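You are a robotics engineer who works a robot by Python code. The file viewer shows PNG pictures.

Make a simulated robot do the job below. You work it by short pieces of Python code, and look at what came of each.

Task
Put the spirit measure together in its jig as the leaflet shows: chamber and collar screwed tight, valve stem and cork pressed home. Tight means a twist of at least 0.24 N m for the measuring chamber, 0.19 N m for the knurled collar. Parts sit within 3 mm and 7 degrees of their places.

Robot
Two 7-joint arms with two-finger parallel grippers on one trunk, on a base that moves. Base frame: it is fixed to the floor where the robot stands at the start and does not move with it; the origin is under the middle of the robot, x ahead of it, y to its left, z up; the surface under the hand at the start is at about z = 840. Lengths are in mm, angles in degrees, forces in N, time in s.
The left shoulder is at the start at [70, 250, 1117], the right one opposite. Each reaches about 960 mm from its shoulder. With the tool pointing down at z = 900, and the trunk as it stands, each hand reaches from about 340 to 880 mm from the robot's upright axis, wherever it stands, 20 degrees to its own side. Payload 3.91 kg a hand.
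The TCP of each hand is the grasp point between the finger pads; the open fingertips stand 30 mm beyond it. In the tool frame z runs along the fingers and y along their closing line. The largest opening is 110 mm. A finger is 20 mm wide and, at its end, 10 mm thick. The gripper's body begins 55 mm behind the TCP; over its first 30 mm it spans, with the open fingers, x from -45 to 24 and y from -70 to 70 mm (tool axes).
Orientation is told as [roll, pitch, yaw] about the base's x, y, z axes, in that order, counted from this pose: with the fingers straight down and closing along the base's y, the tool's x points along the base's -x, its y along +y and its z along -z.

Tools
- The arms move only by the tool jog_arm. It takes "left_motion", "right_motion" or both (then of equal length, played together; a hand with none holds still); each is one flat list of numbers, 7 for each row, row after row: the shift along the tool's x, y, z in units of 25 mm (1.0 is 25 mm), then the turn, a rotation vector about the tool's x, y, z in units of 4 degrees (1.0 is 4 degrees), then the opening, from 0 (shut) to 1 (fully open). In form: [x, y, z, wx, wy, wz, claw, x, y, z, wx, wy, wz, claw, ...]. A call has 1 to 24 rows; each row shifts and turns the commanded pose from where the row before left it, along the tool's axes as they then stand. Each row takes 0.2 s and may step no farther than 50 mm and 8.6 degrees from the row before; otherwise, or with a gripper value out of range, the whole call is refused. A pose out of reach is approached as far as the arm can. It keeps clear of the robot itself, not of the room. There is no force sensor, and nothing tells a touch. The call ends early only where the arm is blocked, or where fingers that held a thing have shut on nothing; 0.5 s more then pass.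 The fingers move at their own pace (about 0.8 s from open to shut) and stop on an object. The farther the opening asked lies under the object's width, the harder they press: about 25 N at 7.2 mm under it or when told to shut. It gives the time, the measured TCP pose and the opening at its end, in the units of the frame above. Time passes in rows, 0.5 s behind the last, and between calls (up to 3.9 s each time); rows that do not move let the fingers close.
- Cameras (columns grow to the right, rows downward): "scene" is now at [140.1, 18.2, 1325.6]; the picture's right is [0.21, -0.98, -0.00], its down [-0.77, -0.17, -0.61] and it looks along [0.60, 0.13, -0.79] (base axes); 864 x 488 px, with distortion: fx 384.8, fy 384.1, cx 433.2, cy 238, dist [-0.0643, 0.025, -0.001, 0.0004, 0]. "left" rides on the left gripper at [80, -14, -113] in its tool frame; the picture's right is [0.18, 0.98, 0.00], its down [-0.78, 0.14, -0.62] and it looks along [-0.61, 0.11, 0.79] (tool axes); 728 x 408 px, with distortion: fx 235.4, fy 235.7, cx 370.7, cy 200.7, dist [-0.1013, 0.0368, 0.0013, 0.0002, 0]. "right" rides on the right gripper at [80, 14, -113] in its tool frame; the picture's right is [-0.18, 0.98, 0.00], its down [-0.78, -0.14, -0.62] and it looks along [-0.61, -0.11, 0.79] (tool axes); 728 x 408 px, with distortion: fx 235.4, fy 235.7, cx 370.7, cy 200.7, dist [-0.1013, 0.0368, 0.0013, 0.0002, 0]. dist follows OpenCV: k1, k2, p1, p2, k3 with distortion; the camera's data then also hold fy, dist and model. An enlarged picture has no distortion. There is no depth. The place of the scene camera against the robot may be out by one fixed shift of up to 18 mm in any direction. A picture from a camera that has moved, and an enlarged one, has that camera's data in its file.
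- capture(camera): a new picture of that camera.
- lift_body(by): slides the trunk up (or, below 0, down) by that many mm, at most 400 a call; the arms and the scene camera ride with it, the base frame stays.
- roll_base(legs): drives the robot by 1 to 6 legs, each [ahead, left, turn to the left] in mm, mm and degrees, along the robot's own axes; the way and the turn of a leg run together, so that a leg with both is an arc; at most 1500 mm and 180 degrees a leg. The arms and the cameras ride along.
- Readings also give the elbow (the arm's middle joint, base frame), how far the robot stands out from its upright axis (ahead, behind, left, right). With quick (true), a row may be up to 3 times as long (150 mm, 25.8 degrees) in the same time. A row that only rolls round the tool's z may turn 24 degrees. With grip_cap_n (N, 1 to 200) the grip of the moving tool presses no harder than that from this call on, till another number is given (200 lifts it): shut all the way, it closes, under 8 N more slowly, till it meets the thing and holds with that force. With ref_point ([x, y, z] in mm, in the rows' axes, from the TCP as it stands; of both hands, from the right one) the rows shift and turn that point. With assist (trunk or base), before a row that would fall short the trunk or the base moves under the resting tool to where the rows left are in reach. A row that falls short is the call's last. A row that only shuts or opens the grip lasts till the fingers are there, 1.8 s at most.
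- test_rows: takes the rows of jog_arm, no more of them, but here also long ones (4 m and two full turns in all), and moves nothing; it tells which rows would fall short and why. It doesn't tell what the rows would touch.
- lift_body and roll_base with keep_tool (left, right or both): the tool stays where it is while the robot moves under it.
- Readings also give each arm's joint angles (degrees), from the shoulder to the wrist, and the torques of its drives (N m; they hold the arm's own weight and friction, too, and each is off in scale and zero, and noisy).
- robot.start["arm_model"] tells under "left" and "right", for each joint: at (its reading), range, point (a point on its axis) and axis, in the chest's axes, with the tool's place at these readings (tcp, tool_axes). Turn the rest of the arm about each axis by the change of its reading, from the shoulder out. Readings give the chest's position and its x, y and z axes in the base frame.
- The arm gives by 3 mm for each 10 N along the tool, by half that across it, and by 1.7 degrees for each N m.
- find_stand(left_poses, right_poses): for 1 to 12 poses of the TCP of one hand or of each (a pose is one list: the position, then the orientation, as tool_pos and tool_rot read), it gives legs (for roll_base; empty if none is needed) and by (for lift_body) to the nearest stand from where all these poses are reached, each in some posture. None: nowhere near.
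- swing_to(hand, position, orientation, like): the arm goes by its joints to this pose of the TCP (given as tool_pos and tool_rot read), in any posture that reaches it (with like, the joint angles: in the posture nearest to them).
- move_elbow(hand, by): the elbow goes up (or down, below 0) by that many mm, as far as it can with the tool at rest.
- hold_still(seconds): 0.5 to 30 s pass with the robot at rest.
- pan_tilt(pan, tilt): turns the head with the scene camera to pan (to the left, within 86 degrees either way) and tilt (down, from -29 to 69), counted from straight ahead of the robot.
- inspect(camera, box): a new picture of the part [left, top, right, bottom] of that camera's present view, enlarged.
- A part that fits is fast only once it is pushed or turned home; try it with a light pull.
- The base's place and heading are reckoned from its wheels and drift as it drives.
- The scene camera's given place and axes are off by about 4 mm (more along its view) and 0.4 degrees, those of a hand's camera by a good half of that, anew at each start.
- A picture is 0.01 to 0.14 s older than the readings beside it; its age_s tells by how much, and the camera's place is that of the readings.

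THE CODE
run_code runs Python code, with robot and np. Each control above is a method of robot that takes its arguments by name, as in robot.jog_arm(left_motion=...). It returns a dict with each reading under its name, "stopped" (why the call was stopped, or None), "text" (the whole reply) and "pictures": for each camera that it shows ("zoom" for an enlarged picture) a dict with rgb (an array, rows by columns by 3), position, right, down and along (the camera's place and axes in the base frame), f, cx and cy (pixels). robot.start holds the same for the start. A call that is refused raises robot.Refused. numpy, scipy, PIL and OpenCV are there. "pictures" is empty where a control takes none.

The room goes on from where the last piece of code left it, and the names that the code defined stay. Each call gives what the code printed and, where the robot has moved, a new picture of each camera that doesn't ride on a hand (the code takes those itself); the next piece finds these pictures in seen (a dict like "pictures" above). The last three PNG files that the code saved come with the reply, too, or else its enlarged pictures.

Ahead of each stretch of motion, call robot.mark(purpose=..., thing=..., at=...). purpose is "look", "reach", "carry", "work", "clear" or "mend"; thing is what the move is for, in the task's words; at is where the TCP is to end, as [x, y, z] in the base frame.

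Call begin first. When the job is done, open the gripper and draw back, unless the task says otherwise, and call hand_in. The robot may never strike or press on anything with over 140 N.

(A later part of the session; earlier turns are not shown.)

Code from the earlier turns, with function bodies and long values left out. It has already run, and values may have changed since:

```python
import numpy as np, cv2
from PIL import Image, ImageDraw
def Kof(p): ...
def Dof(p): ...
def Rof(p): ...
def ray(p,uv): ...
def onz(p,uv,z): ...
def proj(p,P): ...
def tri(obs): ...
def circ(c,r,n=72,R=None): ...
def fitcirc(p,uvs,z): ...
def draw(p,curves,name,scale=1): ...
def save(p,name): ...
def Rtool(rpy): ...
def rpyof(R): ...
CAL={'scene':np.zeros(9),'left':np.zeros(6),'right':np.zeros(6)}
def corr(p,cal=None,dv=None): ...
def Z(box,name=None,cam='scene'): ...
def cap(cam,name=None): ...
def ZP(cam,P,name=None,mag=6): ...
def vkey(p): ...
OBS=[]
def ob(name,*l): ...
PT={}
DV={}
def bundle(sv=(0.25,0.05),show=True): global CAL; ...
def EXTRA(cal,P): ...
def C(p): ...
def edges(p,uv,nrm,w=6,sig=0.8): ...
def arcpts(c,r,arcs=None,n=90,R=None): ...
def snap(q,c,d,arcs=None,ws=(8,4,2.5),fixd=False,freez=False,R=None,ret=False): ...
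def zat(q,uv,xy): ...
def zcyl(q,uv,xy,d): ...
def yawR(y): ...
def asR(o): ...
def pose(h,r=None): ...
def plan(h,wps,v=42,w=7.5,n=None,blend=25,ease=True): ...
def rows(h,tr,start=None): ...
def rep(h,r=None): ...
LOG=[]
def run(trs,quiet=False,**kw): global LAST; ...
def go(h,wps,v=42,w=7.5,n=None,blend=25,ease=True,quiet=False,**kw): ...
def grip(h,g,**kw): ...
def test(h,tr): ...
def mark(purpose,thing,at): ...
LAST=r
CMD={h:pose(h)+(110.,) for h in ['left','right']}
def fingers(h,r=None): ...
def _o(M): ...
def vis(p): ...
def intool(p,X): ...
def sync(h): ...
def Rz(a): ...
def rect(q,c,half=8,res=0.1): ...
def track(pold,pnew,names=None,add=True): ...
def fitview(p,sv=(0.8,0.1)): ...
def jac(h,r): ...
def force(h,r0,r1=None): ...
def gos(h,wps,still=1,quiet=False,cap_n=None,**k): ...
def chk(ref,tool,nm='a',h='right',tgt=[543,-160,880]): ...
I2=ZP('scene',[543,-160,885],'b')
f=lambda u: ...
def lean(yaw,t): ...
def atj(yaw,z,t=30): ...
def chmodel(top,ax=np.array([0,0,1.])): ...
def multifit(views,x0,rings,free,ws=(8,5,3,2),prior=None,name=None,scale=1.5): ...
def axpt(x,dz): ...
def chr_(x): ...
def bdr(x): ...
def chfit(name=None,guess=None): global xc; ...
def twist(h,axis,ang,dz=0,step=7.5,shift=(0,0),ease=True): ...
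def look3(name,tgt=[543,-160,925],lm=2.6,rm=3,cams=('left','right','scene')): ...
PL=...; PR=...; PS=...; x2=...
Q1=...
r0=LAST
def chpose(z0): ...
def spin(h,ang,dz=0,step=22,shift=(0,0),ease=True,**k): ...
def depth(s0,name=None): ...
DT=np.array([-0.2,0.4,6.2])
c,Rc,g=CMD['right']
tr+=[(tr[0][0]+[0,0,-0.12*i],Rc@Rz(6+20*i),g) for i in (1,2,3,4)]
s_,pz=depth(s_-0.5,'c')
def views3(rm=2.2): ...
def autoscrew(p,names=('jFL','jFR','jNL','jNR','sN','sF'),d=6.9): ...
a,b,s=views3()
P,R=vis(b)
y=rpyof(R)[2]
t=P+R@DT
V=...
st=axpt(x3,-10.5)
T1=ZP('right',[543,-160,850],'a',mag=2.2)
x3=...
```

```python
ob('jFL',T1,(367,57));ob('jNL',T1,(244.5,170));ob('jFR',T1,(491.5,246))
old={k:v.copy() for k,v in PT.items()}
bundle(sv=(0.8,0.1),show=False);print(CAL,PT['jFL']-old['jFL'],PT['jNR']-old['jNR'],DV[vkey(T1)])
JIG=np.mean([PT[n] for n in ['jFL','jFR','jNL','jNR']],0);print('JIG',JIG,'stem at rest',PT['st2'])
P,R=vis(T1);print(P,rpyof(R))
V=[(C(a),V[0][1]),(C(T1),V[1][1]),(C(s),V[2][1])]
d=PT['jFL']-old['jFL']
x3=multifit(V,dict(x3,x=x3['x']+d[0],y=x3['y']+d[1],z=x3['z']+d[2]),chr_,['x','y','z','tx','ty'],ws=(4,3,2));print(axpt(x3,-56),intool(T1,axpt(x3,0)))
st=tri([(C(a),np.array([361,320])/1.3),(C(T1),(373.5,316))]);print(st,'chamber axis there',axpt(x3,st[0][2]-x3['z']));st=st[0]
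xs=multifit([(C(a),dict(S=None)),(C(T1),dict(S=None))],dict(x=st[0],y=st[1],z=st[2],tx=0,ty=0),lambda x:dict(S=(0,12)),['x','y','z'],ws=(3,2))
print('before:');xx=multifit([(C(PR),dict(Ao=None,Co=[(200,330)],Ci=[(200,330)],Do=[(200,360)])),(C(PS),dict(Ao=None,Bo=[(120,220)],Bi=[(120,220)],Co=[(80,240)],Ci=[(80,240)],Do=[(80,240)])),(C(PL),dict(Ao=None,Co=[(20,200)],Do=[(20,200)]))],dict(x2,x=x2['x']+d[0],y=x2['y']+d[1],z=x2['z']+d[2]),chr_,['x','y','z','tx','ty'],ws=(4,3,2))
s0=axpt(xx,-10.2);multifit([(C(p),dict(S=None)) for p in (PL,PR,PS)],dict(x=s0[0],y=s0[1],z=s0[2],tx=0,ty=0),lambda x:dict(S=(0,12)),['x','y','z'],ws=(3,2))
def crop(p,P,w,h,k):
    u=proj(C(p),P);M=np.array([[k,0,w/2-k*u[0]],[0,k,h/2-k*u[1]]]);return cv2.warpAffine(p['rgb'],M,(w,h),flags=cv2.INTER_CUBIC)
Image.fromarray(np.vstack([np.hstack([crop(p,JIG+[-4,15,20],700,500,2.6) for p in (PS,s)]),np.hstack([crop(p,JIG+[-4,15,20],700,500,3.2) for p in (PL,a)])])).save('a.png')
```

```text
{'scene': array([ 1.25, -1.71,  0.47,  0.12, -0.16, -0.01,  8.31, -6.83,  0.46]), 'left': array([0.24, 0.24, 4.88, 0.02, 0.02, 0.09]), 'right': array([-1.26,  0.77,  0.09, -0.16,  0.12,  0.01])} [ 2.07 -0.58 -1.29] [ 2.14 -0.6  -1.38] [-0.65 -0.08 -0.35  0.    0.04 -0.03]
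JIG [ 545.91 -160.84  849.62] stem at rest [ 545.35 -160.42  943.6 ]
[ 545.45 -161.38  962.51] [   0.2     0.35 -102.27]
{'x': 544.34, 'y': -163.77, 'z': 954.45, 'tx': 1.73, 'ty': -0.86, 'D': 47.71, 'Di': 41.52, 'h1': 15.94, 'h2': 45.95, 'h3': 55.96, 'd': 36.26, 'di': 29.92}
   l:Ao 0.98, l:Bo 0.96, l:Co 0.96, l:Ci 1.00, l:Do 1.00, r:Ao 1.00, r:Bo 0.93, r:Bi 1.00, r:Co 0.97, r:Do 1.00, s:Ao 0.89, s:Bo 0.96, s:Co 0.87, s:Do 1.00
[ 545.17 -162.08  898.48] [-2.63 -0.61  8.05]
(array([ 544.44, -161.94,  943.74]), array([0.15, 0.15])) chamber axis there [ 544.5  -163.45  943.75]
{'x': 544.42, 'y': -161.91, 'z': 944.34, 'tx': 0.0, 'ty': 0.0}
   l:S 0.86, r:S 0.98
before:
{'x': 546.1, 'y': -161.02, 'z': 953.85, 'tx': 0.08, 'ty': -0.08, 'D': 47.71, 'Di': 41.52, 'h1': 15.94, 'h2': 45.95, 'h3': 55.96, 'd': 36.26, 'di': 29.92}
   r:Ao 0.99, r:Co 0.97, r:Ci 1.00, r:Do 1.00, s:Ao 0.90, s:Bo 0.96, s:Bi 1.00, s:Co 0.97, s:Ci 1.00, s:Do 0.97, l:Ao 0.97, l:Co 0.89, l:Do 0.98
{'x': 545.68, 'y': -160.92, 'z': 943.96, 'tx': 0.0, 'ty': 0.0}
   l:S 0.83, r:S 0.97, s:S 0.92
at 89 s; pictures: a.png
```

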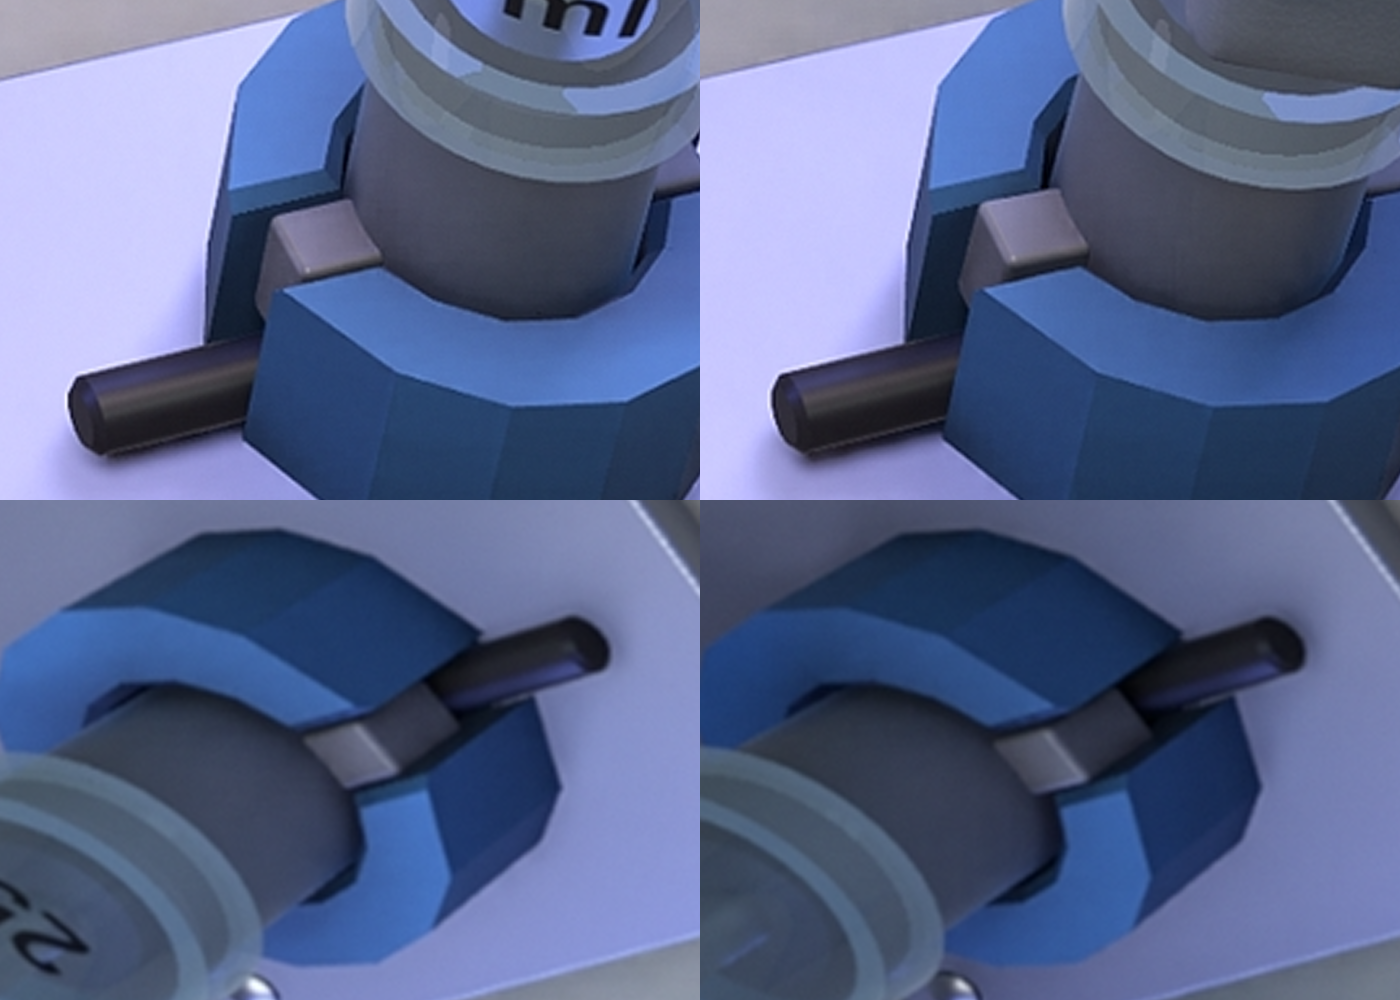

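```python
def spinref(h,ang,ref,dz=0,step=22,first=None,**k):
    global LAST
    p,R,g=CMD[h];ref=np.array(ref,float);A=p+R@ref;out=[]
    if first is not None:
        out+=list(R.T@np.array(first,float)/25)+[0,0,np.sign(ang)*6/4,g/110];A=A+first;R=R@Rz(np.sign(ang)*6);ang-=np.sign(ang)*6
    n=int(np.ceil(abs(ang)/step))
    for i in range(n):
        out+=[0,0,-dz/n/25,0,0,ang/n/4,g/110];A=A-R[:,2]*dz/n;R=R@Rz(ang/n)
    r=robot.jog_arm(**{h+'_motion':[float(x) for x in out]},ref_point=[float(x) for x in ref],**k);LAST=r
    CMD[h]=(A-R@ref,R,g);LOG.append(({k:v for k,v in r.items() if k!='pictures'},dict(CMD)));rep(h)
    return r
DT=np.array([-2.6,-0.6,8.05])
def state(name=None):
    a,b,s=views3();P,R=pose('right');t=P+R@DT+[0,0,.5];y=rpyof(R)[2]
    V=[(C(a),dict(Ao=None,Bo=[(20,200)],Co=[(20,200)],Ci=[(20,190)],Do=[(20,200)])),(C(s),dict(Ao=None,Bo=[(80,250)],Co=[(80,240)],Do=[(80,240)]))]
    x=multifit(V,dict(x2,x=t[0],y=t[1],z=t[2],tx=0,ty=0),chr_,['x','y','z','tx','ty'],ws=(8,6,4,3,2),name=name,prior=dict(tx=1,ty=1))
    return x,a,b,s
spinref('right',80,[-2.4,-0.3,0],dz=-0.5,first=np.array([1.2,2.3,-1.6]))
print(force('right',r0))
x4,a,b,s=state('a')
```

```text
right t 90.3 pos [ 547.5 -162.2  958.9] rot [ -0.4  -0.2 177.7] gap 47.6 | meas-cmd [ 0.31 -1.93  1.29] [ 0.28  0.03 -0.3 ] stopped None
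    q [ 105.7   39.9 -104.6  108.5  -79.8   81.7   68.8] tau [29.24  0.67  9.77 -3.84 -0.26  0.15 -0.3 ] chest [   4.    -0.2 1117.7]
[ 0.24 -1.51 -2.22]
{'x': 545.22, 'y': -161.72, 'z': 953.1, 'tx': 0.29, 'ty': -0.46, 'D': 47.71, 'Di': 41.52, 'h1': 15.94, 'h2': 45.95, 'h3': 55.96, 'd': 36.26, 'di': 29.92}
   l:Ao 0.66, l:Bo 0.64, l:Co 0.98, l:Ci 0.95, l:Do 1.00, s:Ao 0.97, s:Bo 0.88, s:Co 0.95, s:Do 1.00
at 90 s; pictures: scene, a.png
```

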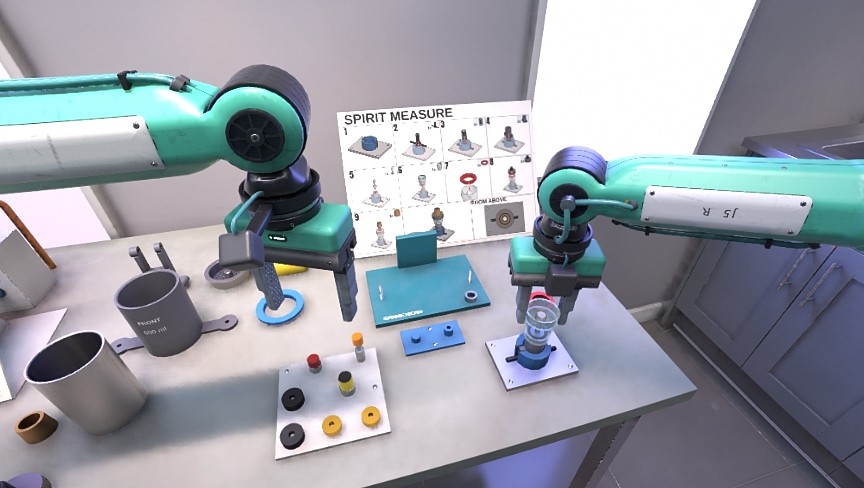

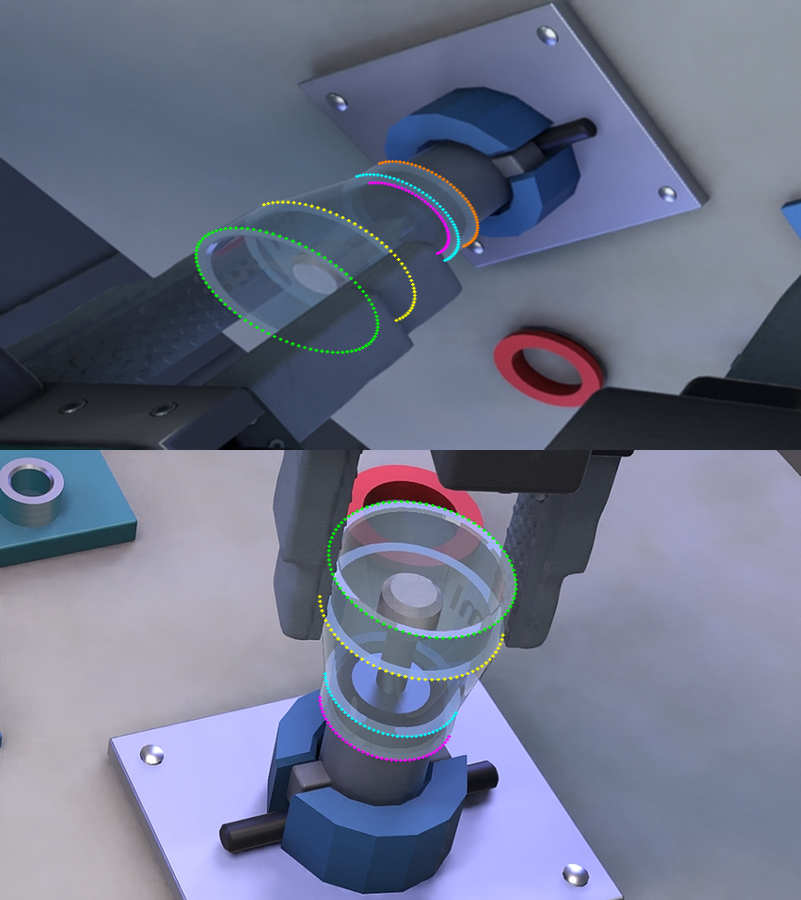

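```python
spinref('right',96,[-2.4,-0.3,0],dz=-0.45,first=np.array([0.4,0.5,0]),step=23)
print(force('right',r0))
x4,a,b,s=state('a');save(b,'b')
```

```text
right t 91.6 pos [ 544.6 -162.5  959.9] rot [-0.2  0.  81.9] gap 47.6 | meas-cmd [ 0.03 -0.78  2.74] [-0.16 -0.35 -0.1 ] stopped None
    q [ 110.    39.1 -110.   109.2  -77.9   78.2  164.3] tau [29.8   0.54 11.08 -4.54  0.39  0.05 -0.33] chest [   4.3   -0.3 1117.5]
[-1.87 -0.12  0.89]
{'x': 545.86, 'y': -160.84, 'z': 952.64, 'tx': -0.24, 'ty': 0.06, 'D': 47.71, 'Di': 41.52, 'h1': 15.94, 'h2': 45.95, 'h3': 55.96, 'd': 36.26, 'di': 29.92}
   l:Ao 0.78, l:Bo 0.82, l:Co 0.96, l:Ci 1.00, l:Do 1.00, s:Ao 0.76, s:Bo 0.63, s:Co 0.93, s:Do 1.00
at 92 s; pictures: scene, a.png, b.png
```

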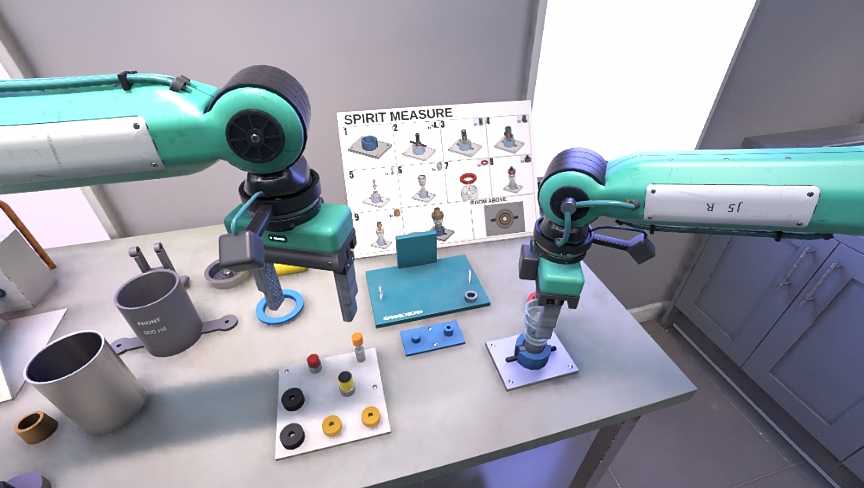

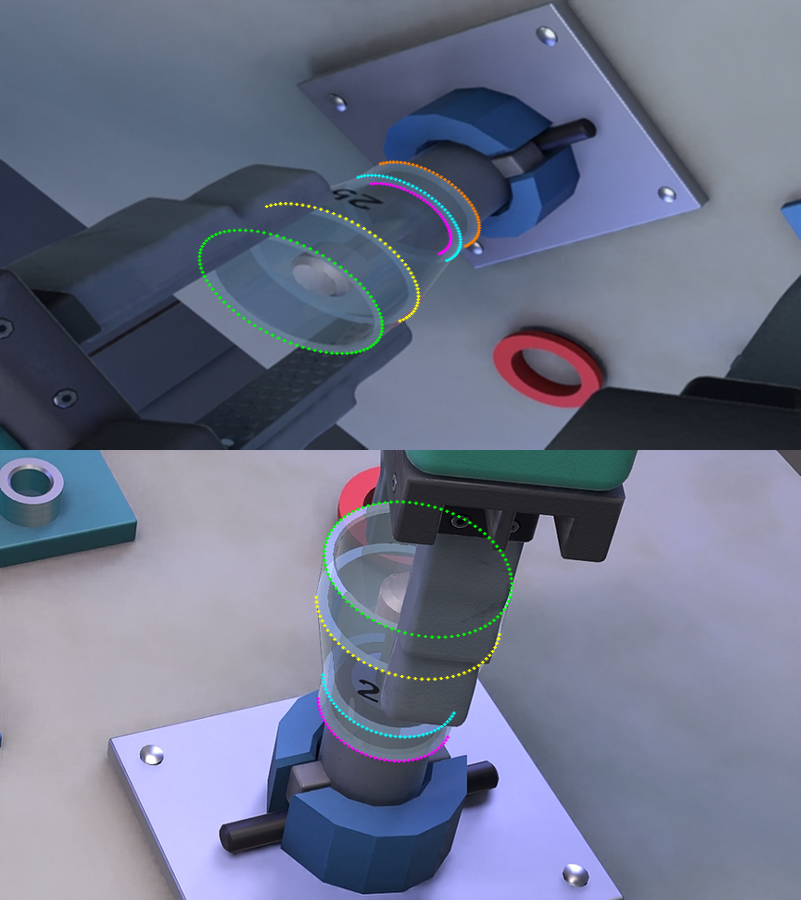

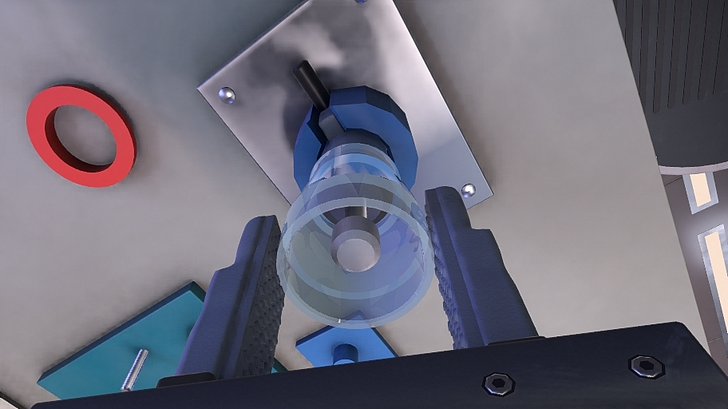

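```python
ob('jFR',b,(227,95));ob('jNL',b,(468.5,190.5));T2=b
p,R,g=CMD['right'];A=p+R@[-2.4,-0.3,0];print(A,rpyof(R))
mark('reach','measuring chamber',A)
def rewind(h,A,ang,gap,gend=None):
    p,R,g=CMD[h];y=rpyof(R)[2]
    n=int(np.ceil(ang/23.5))
    tr=[(p,R,gap),(p,R,gap),(A,R,gap)]+[(A,R@Rz(-ang*(i+1)/n),gap if i<n-1 else (gend or gap)) for i in range(n)]
    return run({h:tr})
rewind('right',A+[0,0,0.5],325,64,58)
a,b,s=views3();save(b,'b');Q2=b
print(track(Q1,b),fitview(b))
x=multifit([(C(a),dict(Ao=None,Bo=[(20,200)],Co=[(20,200)],Ci=[(20,190)],Do=[(20,200)])),(C(s),dict(Ao=None,Bo=[(80,250)],Co=[(80,240)],Do=[(80,240)])),(C(b),dict(Ao=None))],x4,chr_,['x','y','z','tx','ty'],ws=(5,3,2))
print(intool(b,axpt(x,0)),vis(b)[0])
```

```text
[ 545.2  -159.38  957.17] [ 0.17 -0.11 82.  ]
right t 95.9 pos [ 546.2 -160.3  960.2] rot [ 0.4  0.  46.7] gap 60.5 | meas-cmd [ 1.   -0.92  2.53] [ 0.14  0.14 -0.3 ] stopped None
    q [  98.3   40.8  -95.2  108.7  -83.8   88.  -159.2] tau [31.21  0.79 11.44 -3.21  0.   -0.06 -0.25] chest [   4.3   -0.4 1117.6]
[('jNR', 0.77, 1.3, 0.6), ('jNL', 0.98, 1.3, 0.9), ('jFR', 0.97, 1.4, 0.6)] (array([-0.91, -0.44, -0.44, -0.03,  0.05,  0.02]), 0.57)
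{'x': 546.18, 'y': -161.59, 'z': 952.16, 'tx': 0.2, 'ty': 0.06, 'D': 47.71, 'Di': 41.52, 'h1': 15.94, 'h2': 45.95, 'h3': 55.96, 'd': 36.26, 'di': 29.92}
   l:Ao 0.59, l:Bo 0.82, l:Co 0.91, l:Ci 0.98, l:Do 1.00, s:Ao 0.66, s:Bo 0.81, s:Co 0.78, s:Do 0.95, r:Ao 0.97
[-0.05  0.08  8.01] [ 546.24 -161.73  960.17]
at 96 s; pictures: scene, b.png
```

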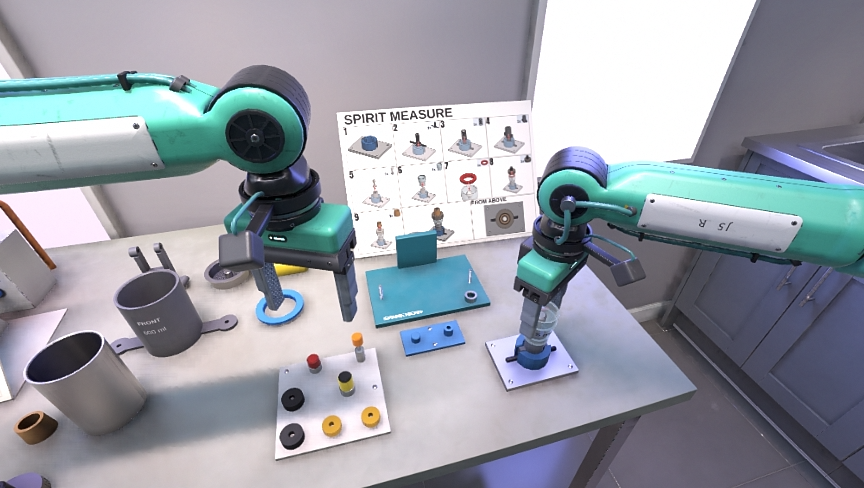

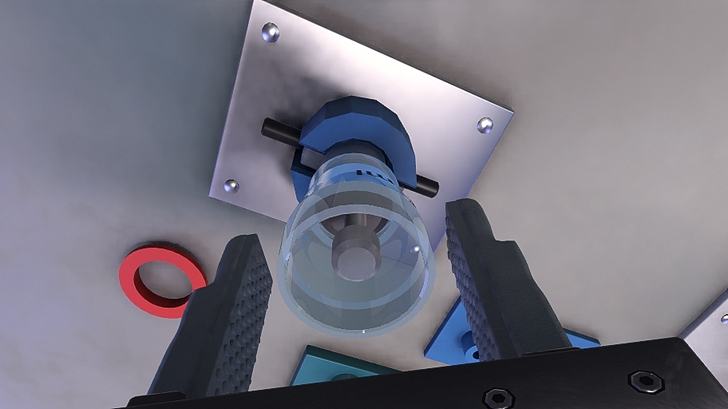

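```python
mark('work','measuring chamber',CMD['right'][0]+[0,0,0.5])
grip('right',0,grip_cap_n=10);r0=LAST
DT=np.array([0,0,8.0])
def label(): return Z([320,110,430,172],None,'right')
labs=[label()];tot=0
for i in range(3):
    spinref('right',69,[0,0,0],dz=-0.55,step=23);tot+=69
    labs.append(label());print('   ',tot,'F',force('right',r0))
    if LAST['right_joint torques'][6]>-0.13 or LAST['stopped']: break
x4,a,b,s=state('a')
ims=[l['rgb'] for l in labs]+[labs[0]['rgb']*0]*(4-len(labs))
Image.fromarray(np.vstack([np.hstack(ims[:2]),np.hstack(ims[2:])])).save('b.png')
```

```text
right t 97.1 pos [ 546.1 -160.6  960.6] rot [ 0.3 -0.1 46.8] gap 47.2 | meas-cmd [ 0.9  -1.22  2.93] [ 0.15 -0.   -0.2 ] stopped None
    q [  98.3   40.9  -95.1  108.8  -83.9   88.  -159.2] tau [30.03  0.96 11.07 -4.3   0.15 -0.03 -0.36] chest [   4.2   -0.4 1117.6]
right t 98.3 pos [ 545.1 -159.5  960.4] rot [  0.2  -0.1 -22.3] gap 47.1 | meas-cmd [-0.1  -0.12  3.28] [ 0.02 -0.32 -0.3 ] stopped None
    q [100.   40.7 -97.1 109.1 -83.3  86.7 -89.9] tau [28.99  0.6   9.71 -2.97  0.57 -0.06 -0.19] chest [   4.4   -0.  1117.7]
    69 F [-2.1   0.87 -2.9 ]
right t 99.3 pos [ 545.4 -160.   960. ] rot [  0.2   0.4 -91. ] gap 47.1 | meas-cmd [ 0.2  -0.62  3.43] [ 0.27 -0.36 -0.  ] stopped None
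    q [ 102.4   40.7 -100.2  109.2  -82.    84.3  -21.5] tau [27.34  1.04  9.3  -3.78  0.54  0.24 -0.23] chest [   4.4    0.1 1117.8]
    138 F [-2.17 -0.55 -4.24]
right t 100.6 pos [ 544.3 -159.6  959.2] rot [  -0.1    0.2 -160.2] gap 47.1 | meas-cmd [-0.9  -0.22  3.18] [ 0.03 -0.31 -0.2 ] stopped None
    q [ 104.4   40.1 -102.7  109.1  -81.    83.1   47.4] tau [29.24  0.2   9.89 -3.21  0.43 -0.07 -0.26] chest [   4.4   -0.  1117.5]
    207 F [-1.42  0.8  -2.65]
{'x': 545.15, 'y': -161.47, 'z': 951.23, 'tx': 0.23, 'ty': -0.45, 'D': 47.71, 'Di': 41.52, 'h1': 15.94, 'h2': 45.95, 'h3': 55.96, 'd': 36.26, 'di': 29.92}
   l:Ao 0.81, l:Bo 0.71, l:Co 0.96, l:Ci 0.98, l:Do 1.00, s:Ao 0.89, s:Bo 0.91, s:Co 0.95, s:Do 0.97
at 101 s; pictures: scene, a.png, b.png
```

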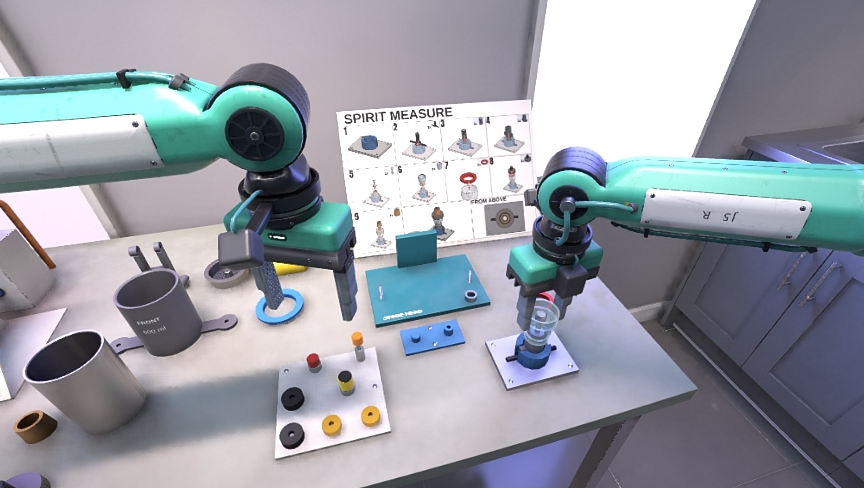

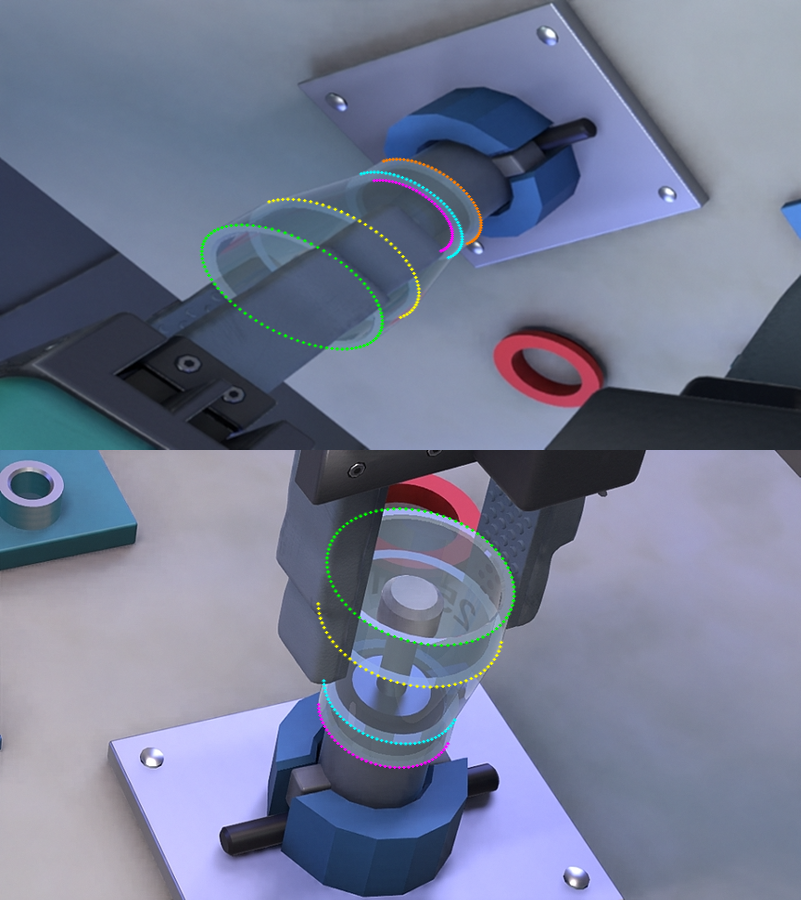

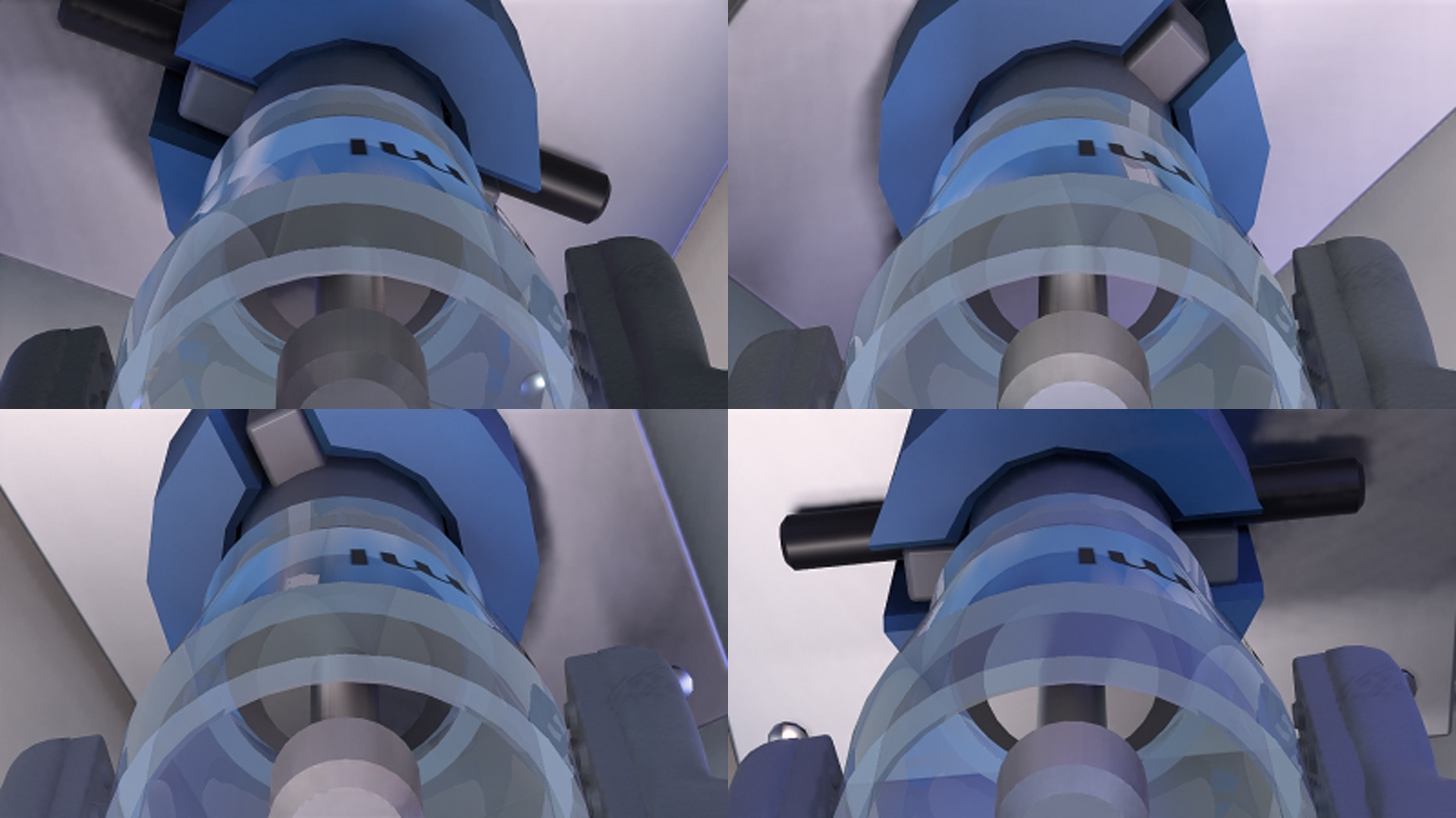

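```python
labs=[labs[0]]
def showlabs(labs,name='b'):
    ims=[l['rgb'] for l in labs[-4:]];ims+=[ims[0]*0]*(4-len(ims))
    Image.fromarray(np.vstack([np.hstack(ims[:2]),np.hstack(ims[2:])])).save(name+'.png')
for i in range(3):
    spinref('right',40,[0,0,0],dz=-0.2,step=20);tot+=40
    labs.append(label());print('   ',tot,'F',force('right',r0))
    if LAST['right_joint torques'][6]>-0.12 or LAST['stopped']: break
x4,a,b,s=state('a');showlabs(labs)
```

```text
right t 101.4 pos [ 545.3 -160.5  958.5] rot [ -0.2  -0.4 160.2] gap 47.5 | meas-cmd [ 0.1  -1.12  2.68] [0.2  0.15 0.2 ] stopped None
    q [ 105.4   39.9 -104.5  108.8  -80.    81.7   86.5] tau [29.55  0.19 10.82 -4.72 -0.06 -0.07  0.04] chest [   4.     0.1 1117.6]
    247 F [ 1.1   0.05 -1.12]
{'x': 546.14, 'y': -162.0, 'z': 951.4, 'tx': 0.52, 'ty': 0.16, 'D': 47.71, 'Di': 41.52, 'h1': 15.94, 'h2': 45.95, 'h3': 55.96, 'd': 36.26, 'di': 29.92}
   l:Ao 0.81, l:Bo 0.78, l:Co 0.96, l:Ci 1.00, l:Do 0.98, s:Ao 1.00, s:Bo 0.95, s:Co 0.97, s:Do 0.97
at 101 s; pictures: scene, a.png, b.png
```

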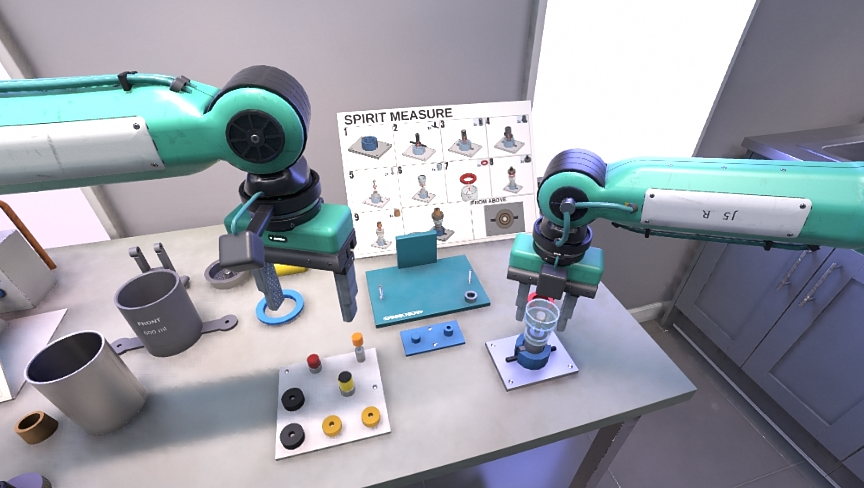

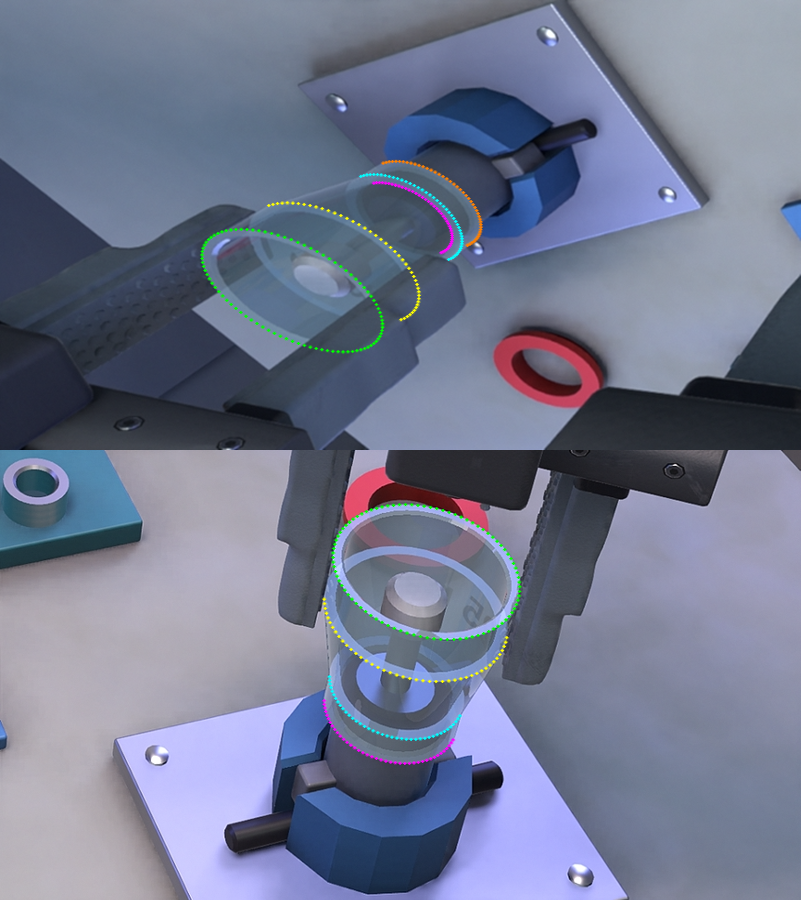

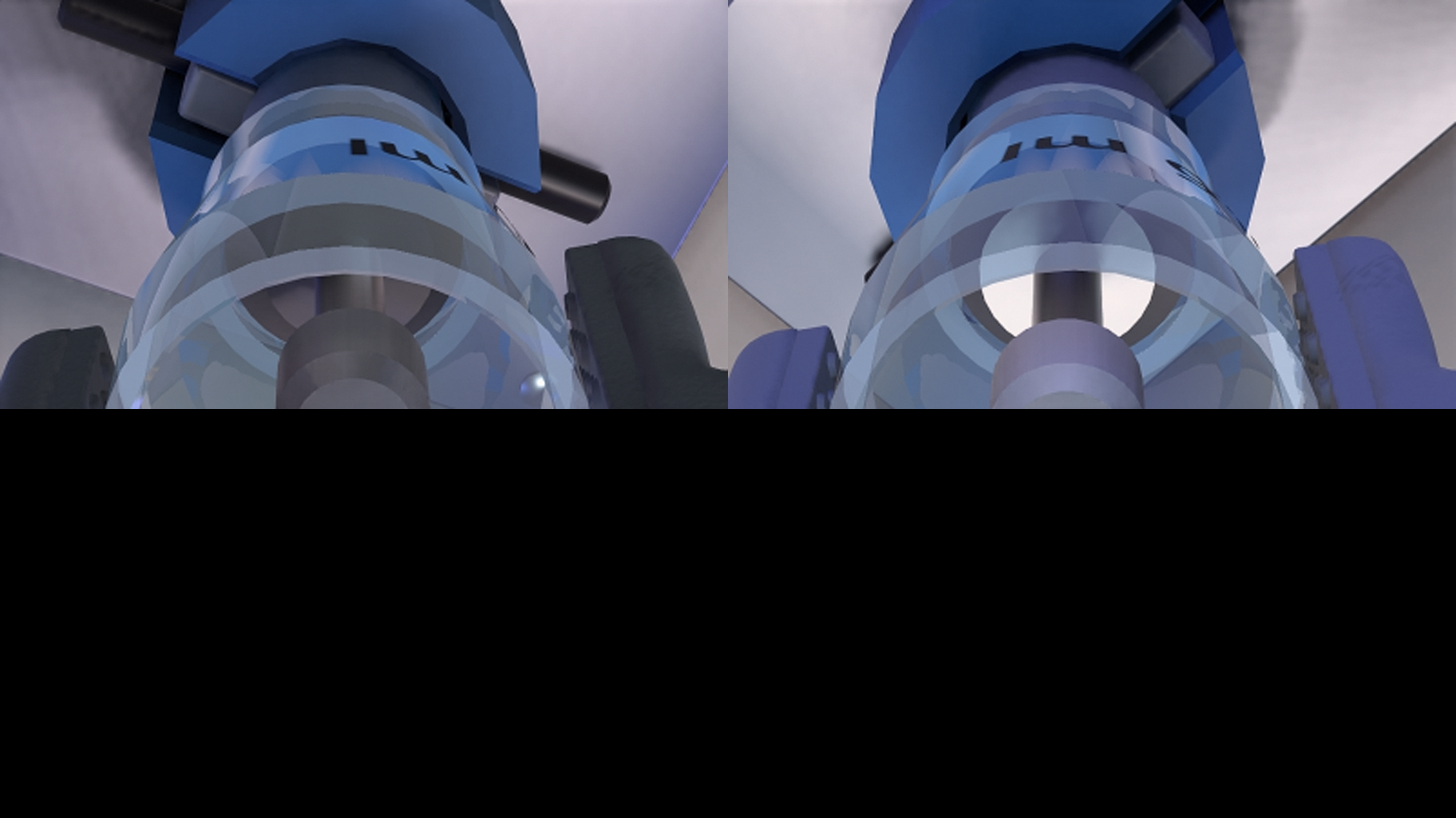

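```python
base7=np.mean([l[0]['right_joint torques'][6] for l in LOG[:30]]);print('baseline',base7,np.std([l[0]['right_joint torques'][6] for l in LOG[:30]]))
p,R,g=CMD['right']
run({'right':[(p,R,0),(p+[0,0.3,-0.2],R@Rz(3),0),(p+[0,0.3,-0.3],R@Rz(7),0),(p+[0,0.3,-0.3],R@Rz(11),0)]},grip_cap_n=14)
labs.append(label());print('twist',LAST['right_joint torques'][6]-base7,force('right',r0))
x4,a,b,s=state('a');showlabs(labs)
```

```text
baseline -0.32433333333333336 0.058348569438809346
right t 102.5 pos [ 545.6 -160.6  958.4] rot [ -0.2  -0.4 149.3] gap 47.5 | meas-cmd [ 0.4  -1.52  2.88] [0.25 0.09 0.3 ] stopped None
    q [ 106.6   39.6 -106.   108.8  -79.5   80.7   97.2] tau [29.48  0.5   9.97 -4.27 -0.02 -0.21  0.26] chest [   4.1   -0.  1117.4]
twist 0.5843333333333334 [ 1.13  0.52 -2.89]
{'x': 546.01, 'y': -161.84, 'z': 951.28, 'tx': 0.36, 'ty': 0.04, 'D': 47.71, 'Di': 41.52, 'h1': 15.94, 'h2': 45.95, 'h3': 55.96, 'd': 36.26, 'di': 29.92}
   l:Ao 0.81, l:Bo 0.80, l:Co 0.96, l:Ci 1.00, l:Do 0.98, s:Ao 0.97, s:Bo 0.91, s:Co 0.97, s:Do 1.00
at 103 s; pictures: scene, a.png, b.png
```

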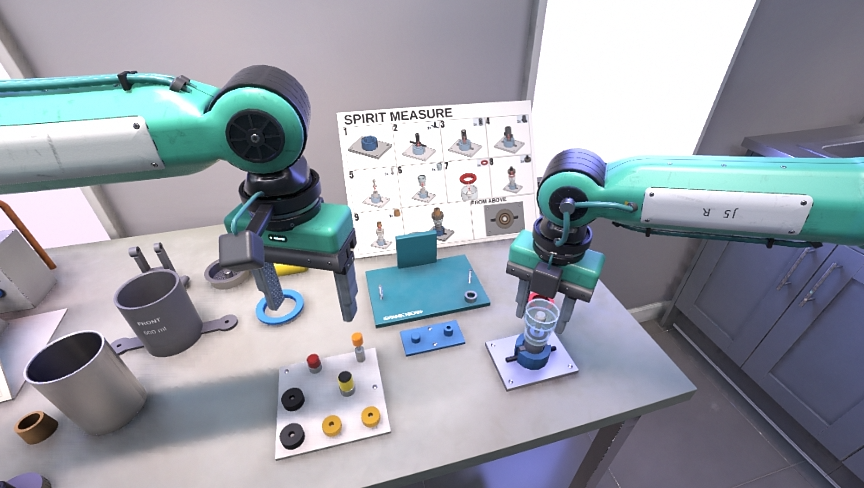

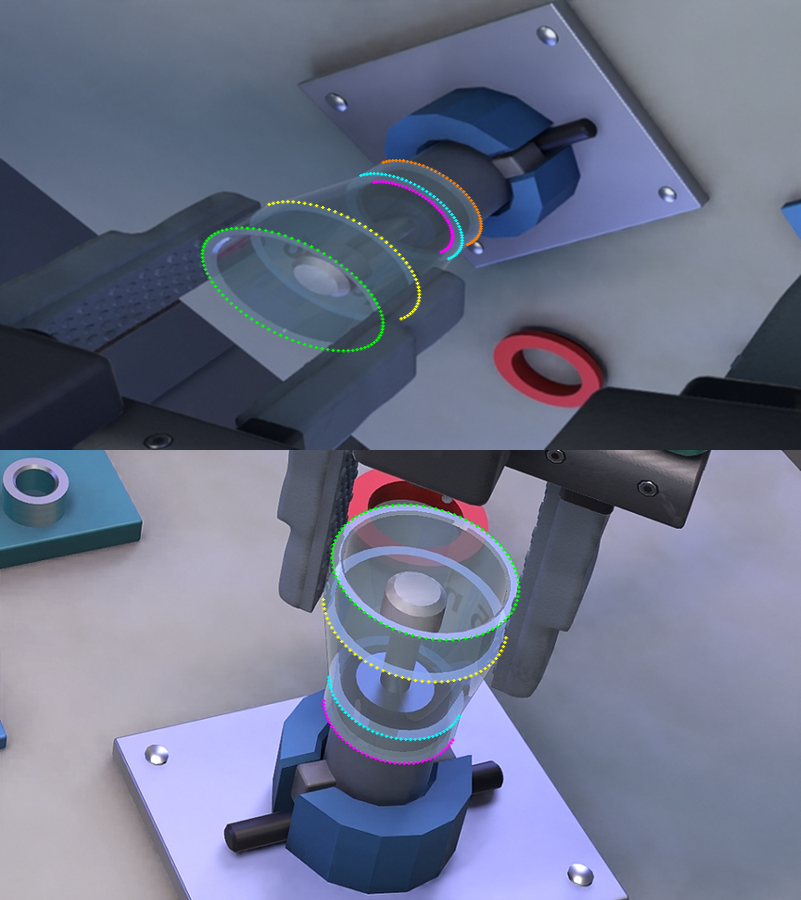

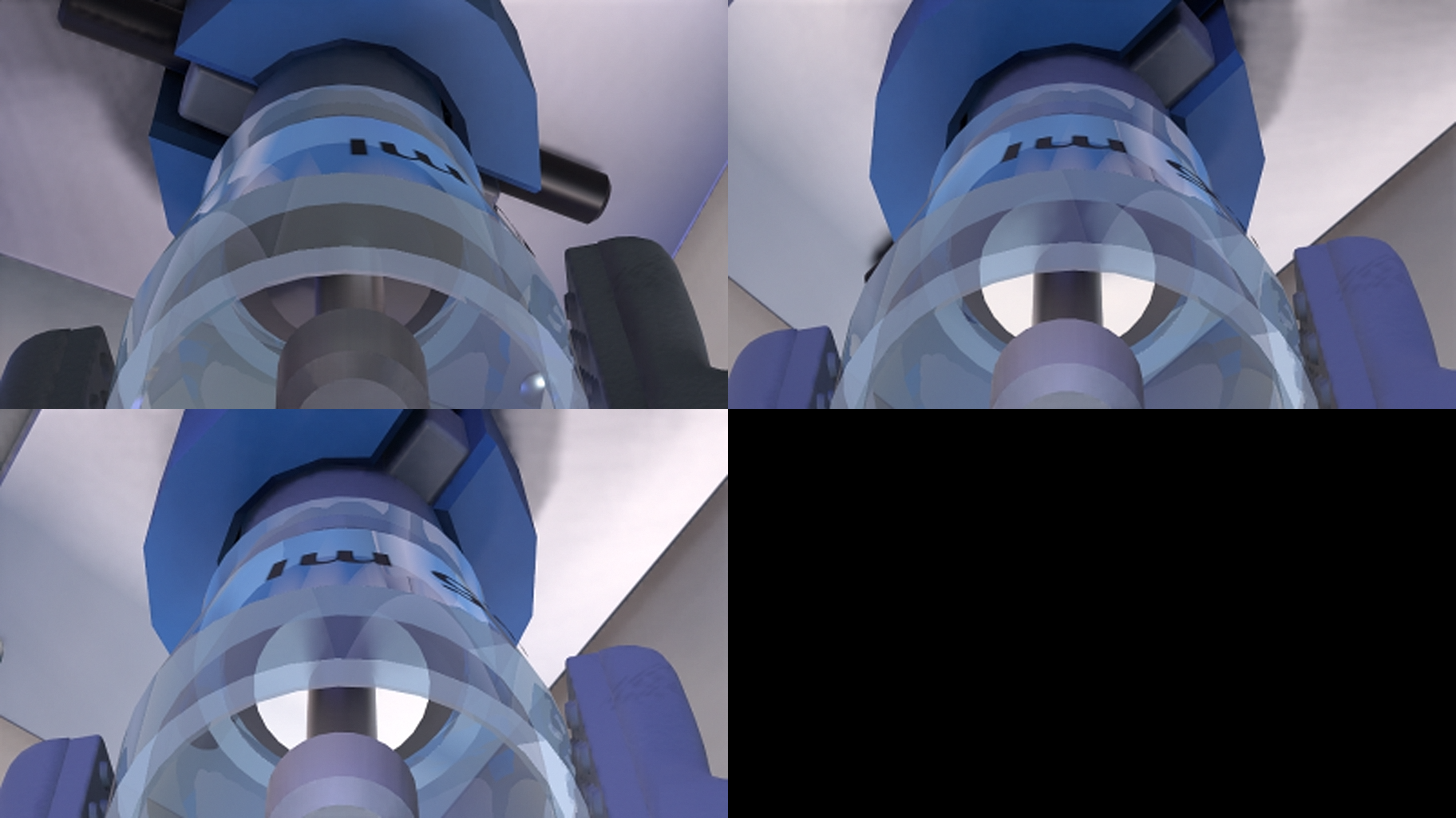

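```python
bundle(sv=(0.8,0.1),show=False);print(CAL)
JIG=np.mean([PT[n] for n in ['jFL','jFR','jNL','jNR']],0);print('JIG',JIG,'table',PT['tcorner'])
sc=tri([(C(T1),(649,192)),(C(T2),(80,137)),(C(Q2),(162,282))]);print(sc);sc=sc[0]
def slr(x): return dict(O=(0,x['D']),I=(0,x['d']),F=(-x['h'],x['D']),B=(-x['H'],x['d']),G=(-x['H'],x['g']))
xs=multifit([(C(T1),dict(O=None,I=None)),(C(T2),dict(O=None,I=None))],dict(x=sc[0],y=sc[1],z=sc[2],tx=0,ty=0,D=46.5,d=31,h=4,H=9,g=40),slr,['x','y','z','D','d'],ws=(4,3,2))
mark('clear','measuring chamber',[545,-160,1000])
grip('right',64)
p,R,g=CMD['right'];Rs=Rtool([0.2,0.3,149.5])
mark('reach','red seal',[xs['x'],xs['y'],xs['z']+26])
gos('right',[([p[0],p[1],1003],Rs,66),([xs['x']-5,xs['y']+3,995],Rs,66),([xs['x']-.5,xs['y']+1.2,898],Rs,64)],v=36,blend=28,still=1)
U1=ZP('right',[xs['x'],xs['y'],855],'a',mag=3.5);U2=ZP('left',[xs['x'],xs['y'],855],'b',mag=6);U3=ZP('scene',[546,-161,915],'c')
```

```text
{'scene': array([ 1.26, -1.71,  0.46,  0.13, -0.15, -0.01,  8.22, -6.79,  0.38]), 'left': array([0.26, 0.31, 4.79, 0.03, 0.  , 0.09]), 'right': array([-1.33,  0.72,  0.04, -0.16,  0.13,  0.01])}
JIG [ 545.84 -160.86  849.68] table [ 487.7  -403.39  840.47]
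(array([ 668.81, -204.42,  845.7 ]), array([0.04, 0.3 , 0.27]))
{'x': 666.92, 'y': -203.74, 'z': 849.77, 'tx': 0.0, 'ty': 0.0, 'D': 47.67, 'd': 31.86, 'h': 4.0, 'H': 9.0, 'g': 40.0}
   r:O 1.00, r:I 1.00, r:O 1.00, r:I 1.00
right t 103.1 pos [ 546.1 -161.4  958.1] rot [ -0.2  -0.3 148.9] gap 64.4 | meas-cmd [ 0.9  -2.32  2.58] [ 0.2  0.  -0.1] stopped None
    q [ 106.6   39.5 -106.   108.8  -79.4   80.8   97.7] tau [30.69  1.44 10.76 -3.84  0.01 -0.18 -0.31] chest [   4.3    0.1 1117.3]
right t 105.5 pos [ 668.1 -204.   899.9] rot [  0.1   0.4 149.4] gap 64.4 | meas-cmd [ 1.68 -1.46  1.9 ] [ 0.04 -0.14 -0.1 ] stopped None
    q [  98.6   34.9 -106.9   85.2  -82.3   78.6   79.3] tau [36.7   0.67 11.12 -3.66 -0.06 -0.24 -0.34] chest [   5.9   -1.  1117.7]
at 106 s; pictures: scene, a.png, b.png, c.png
```

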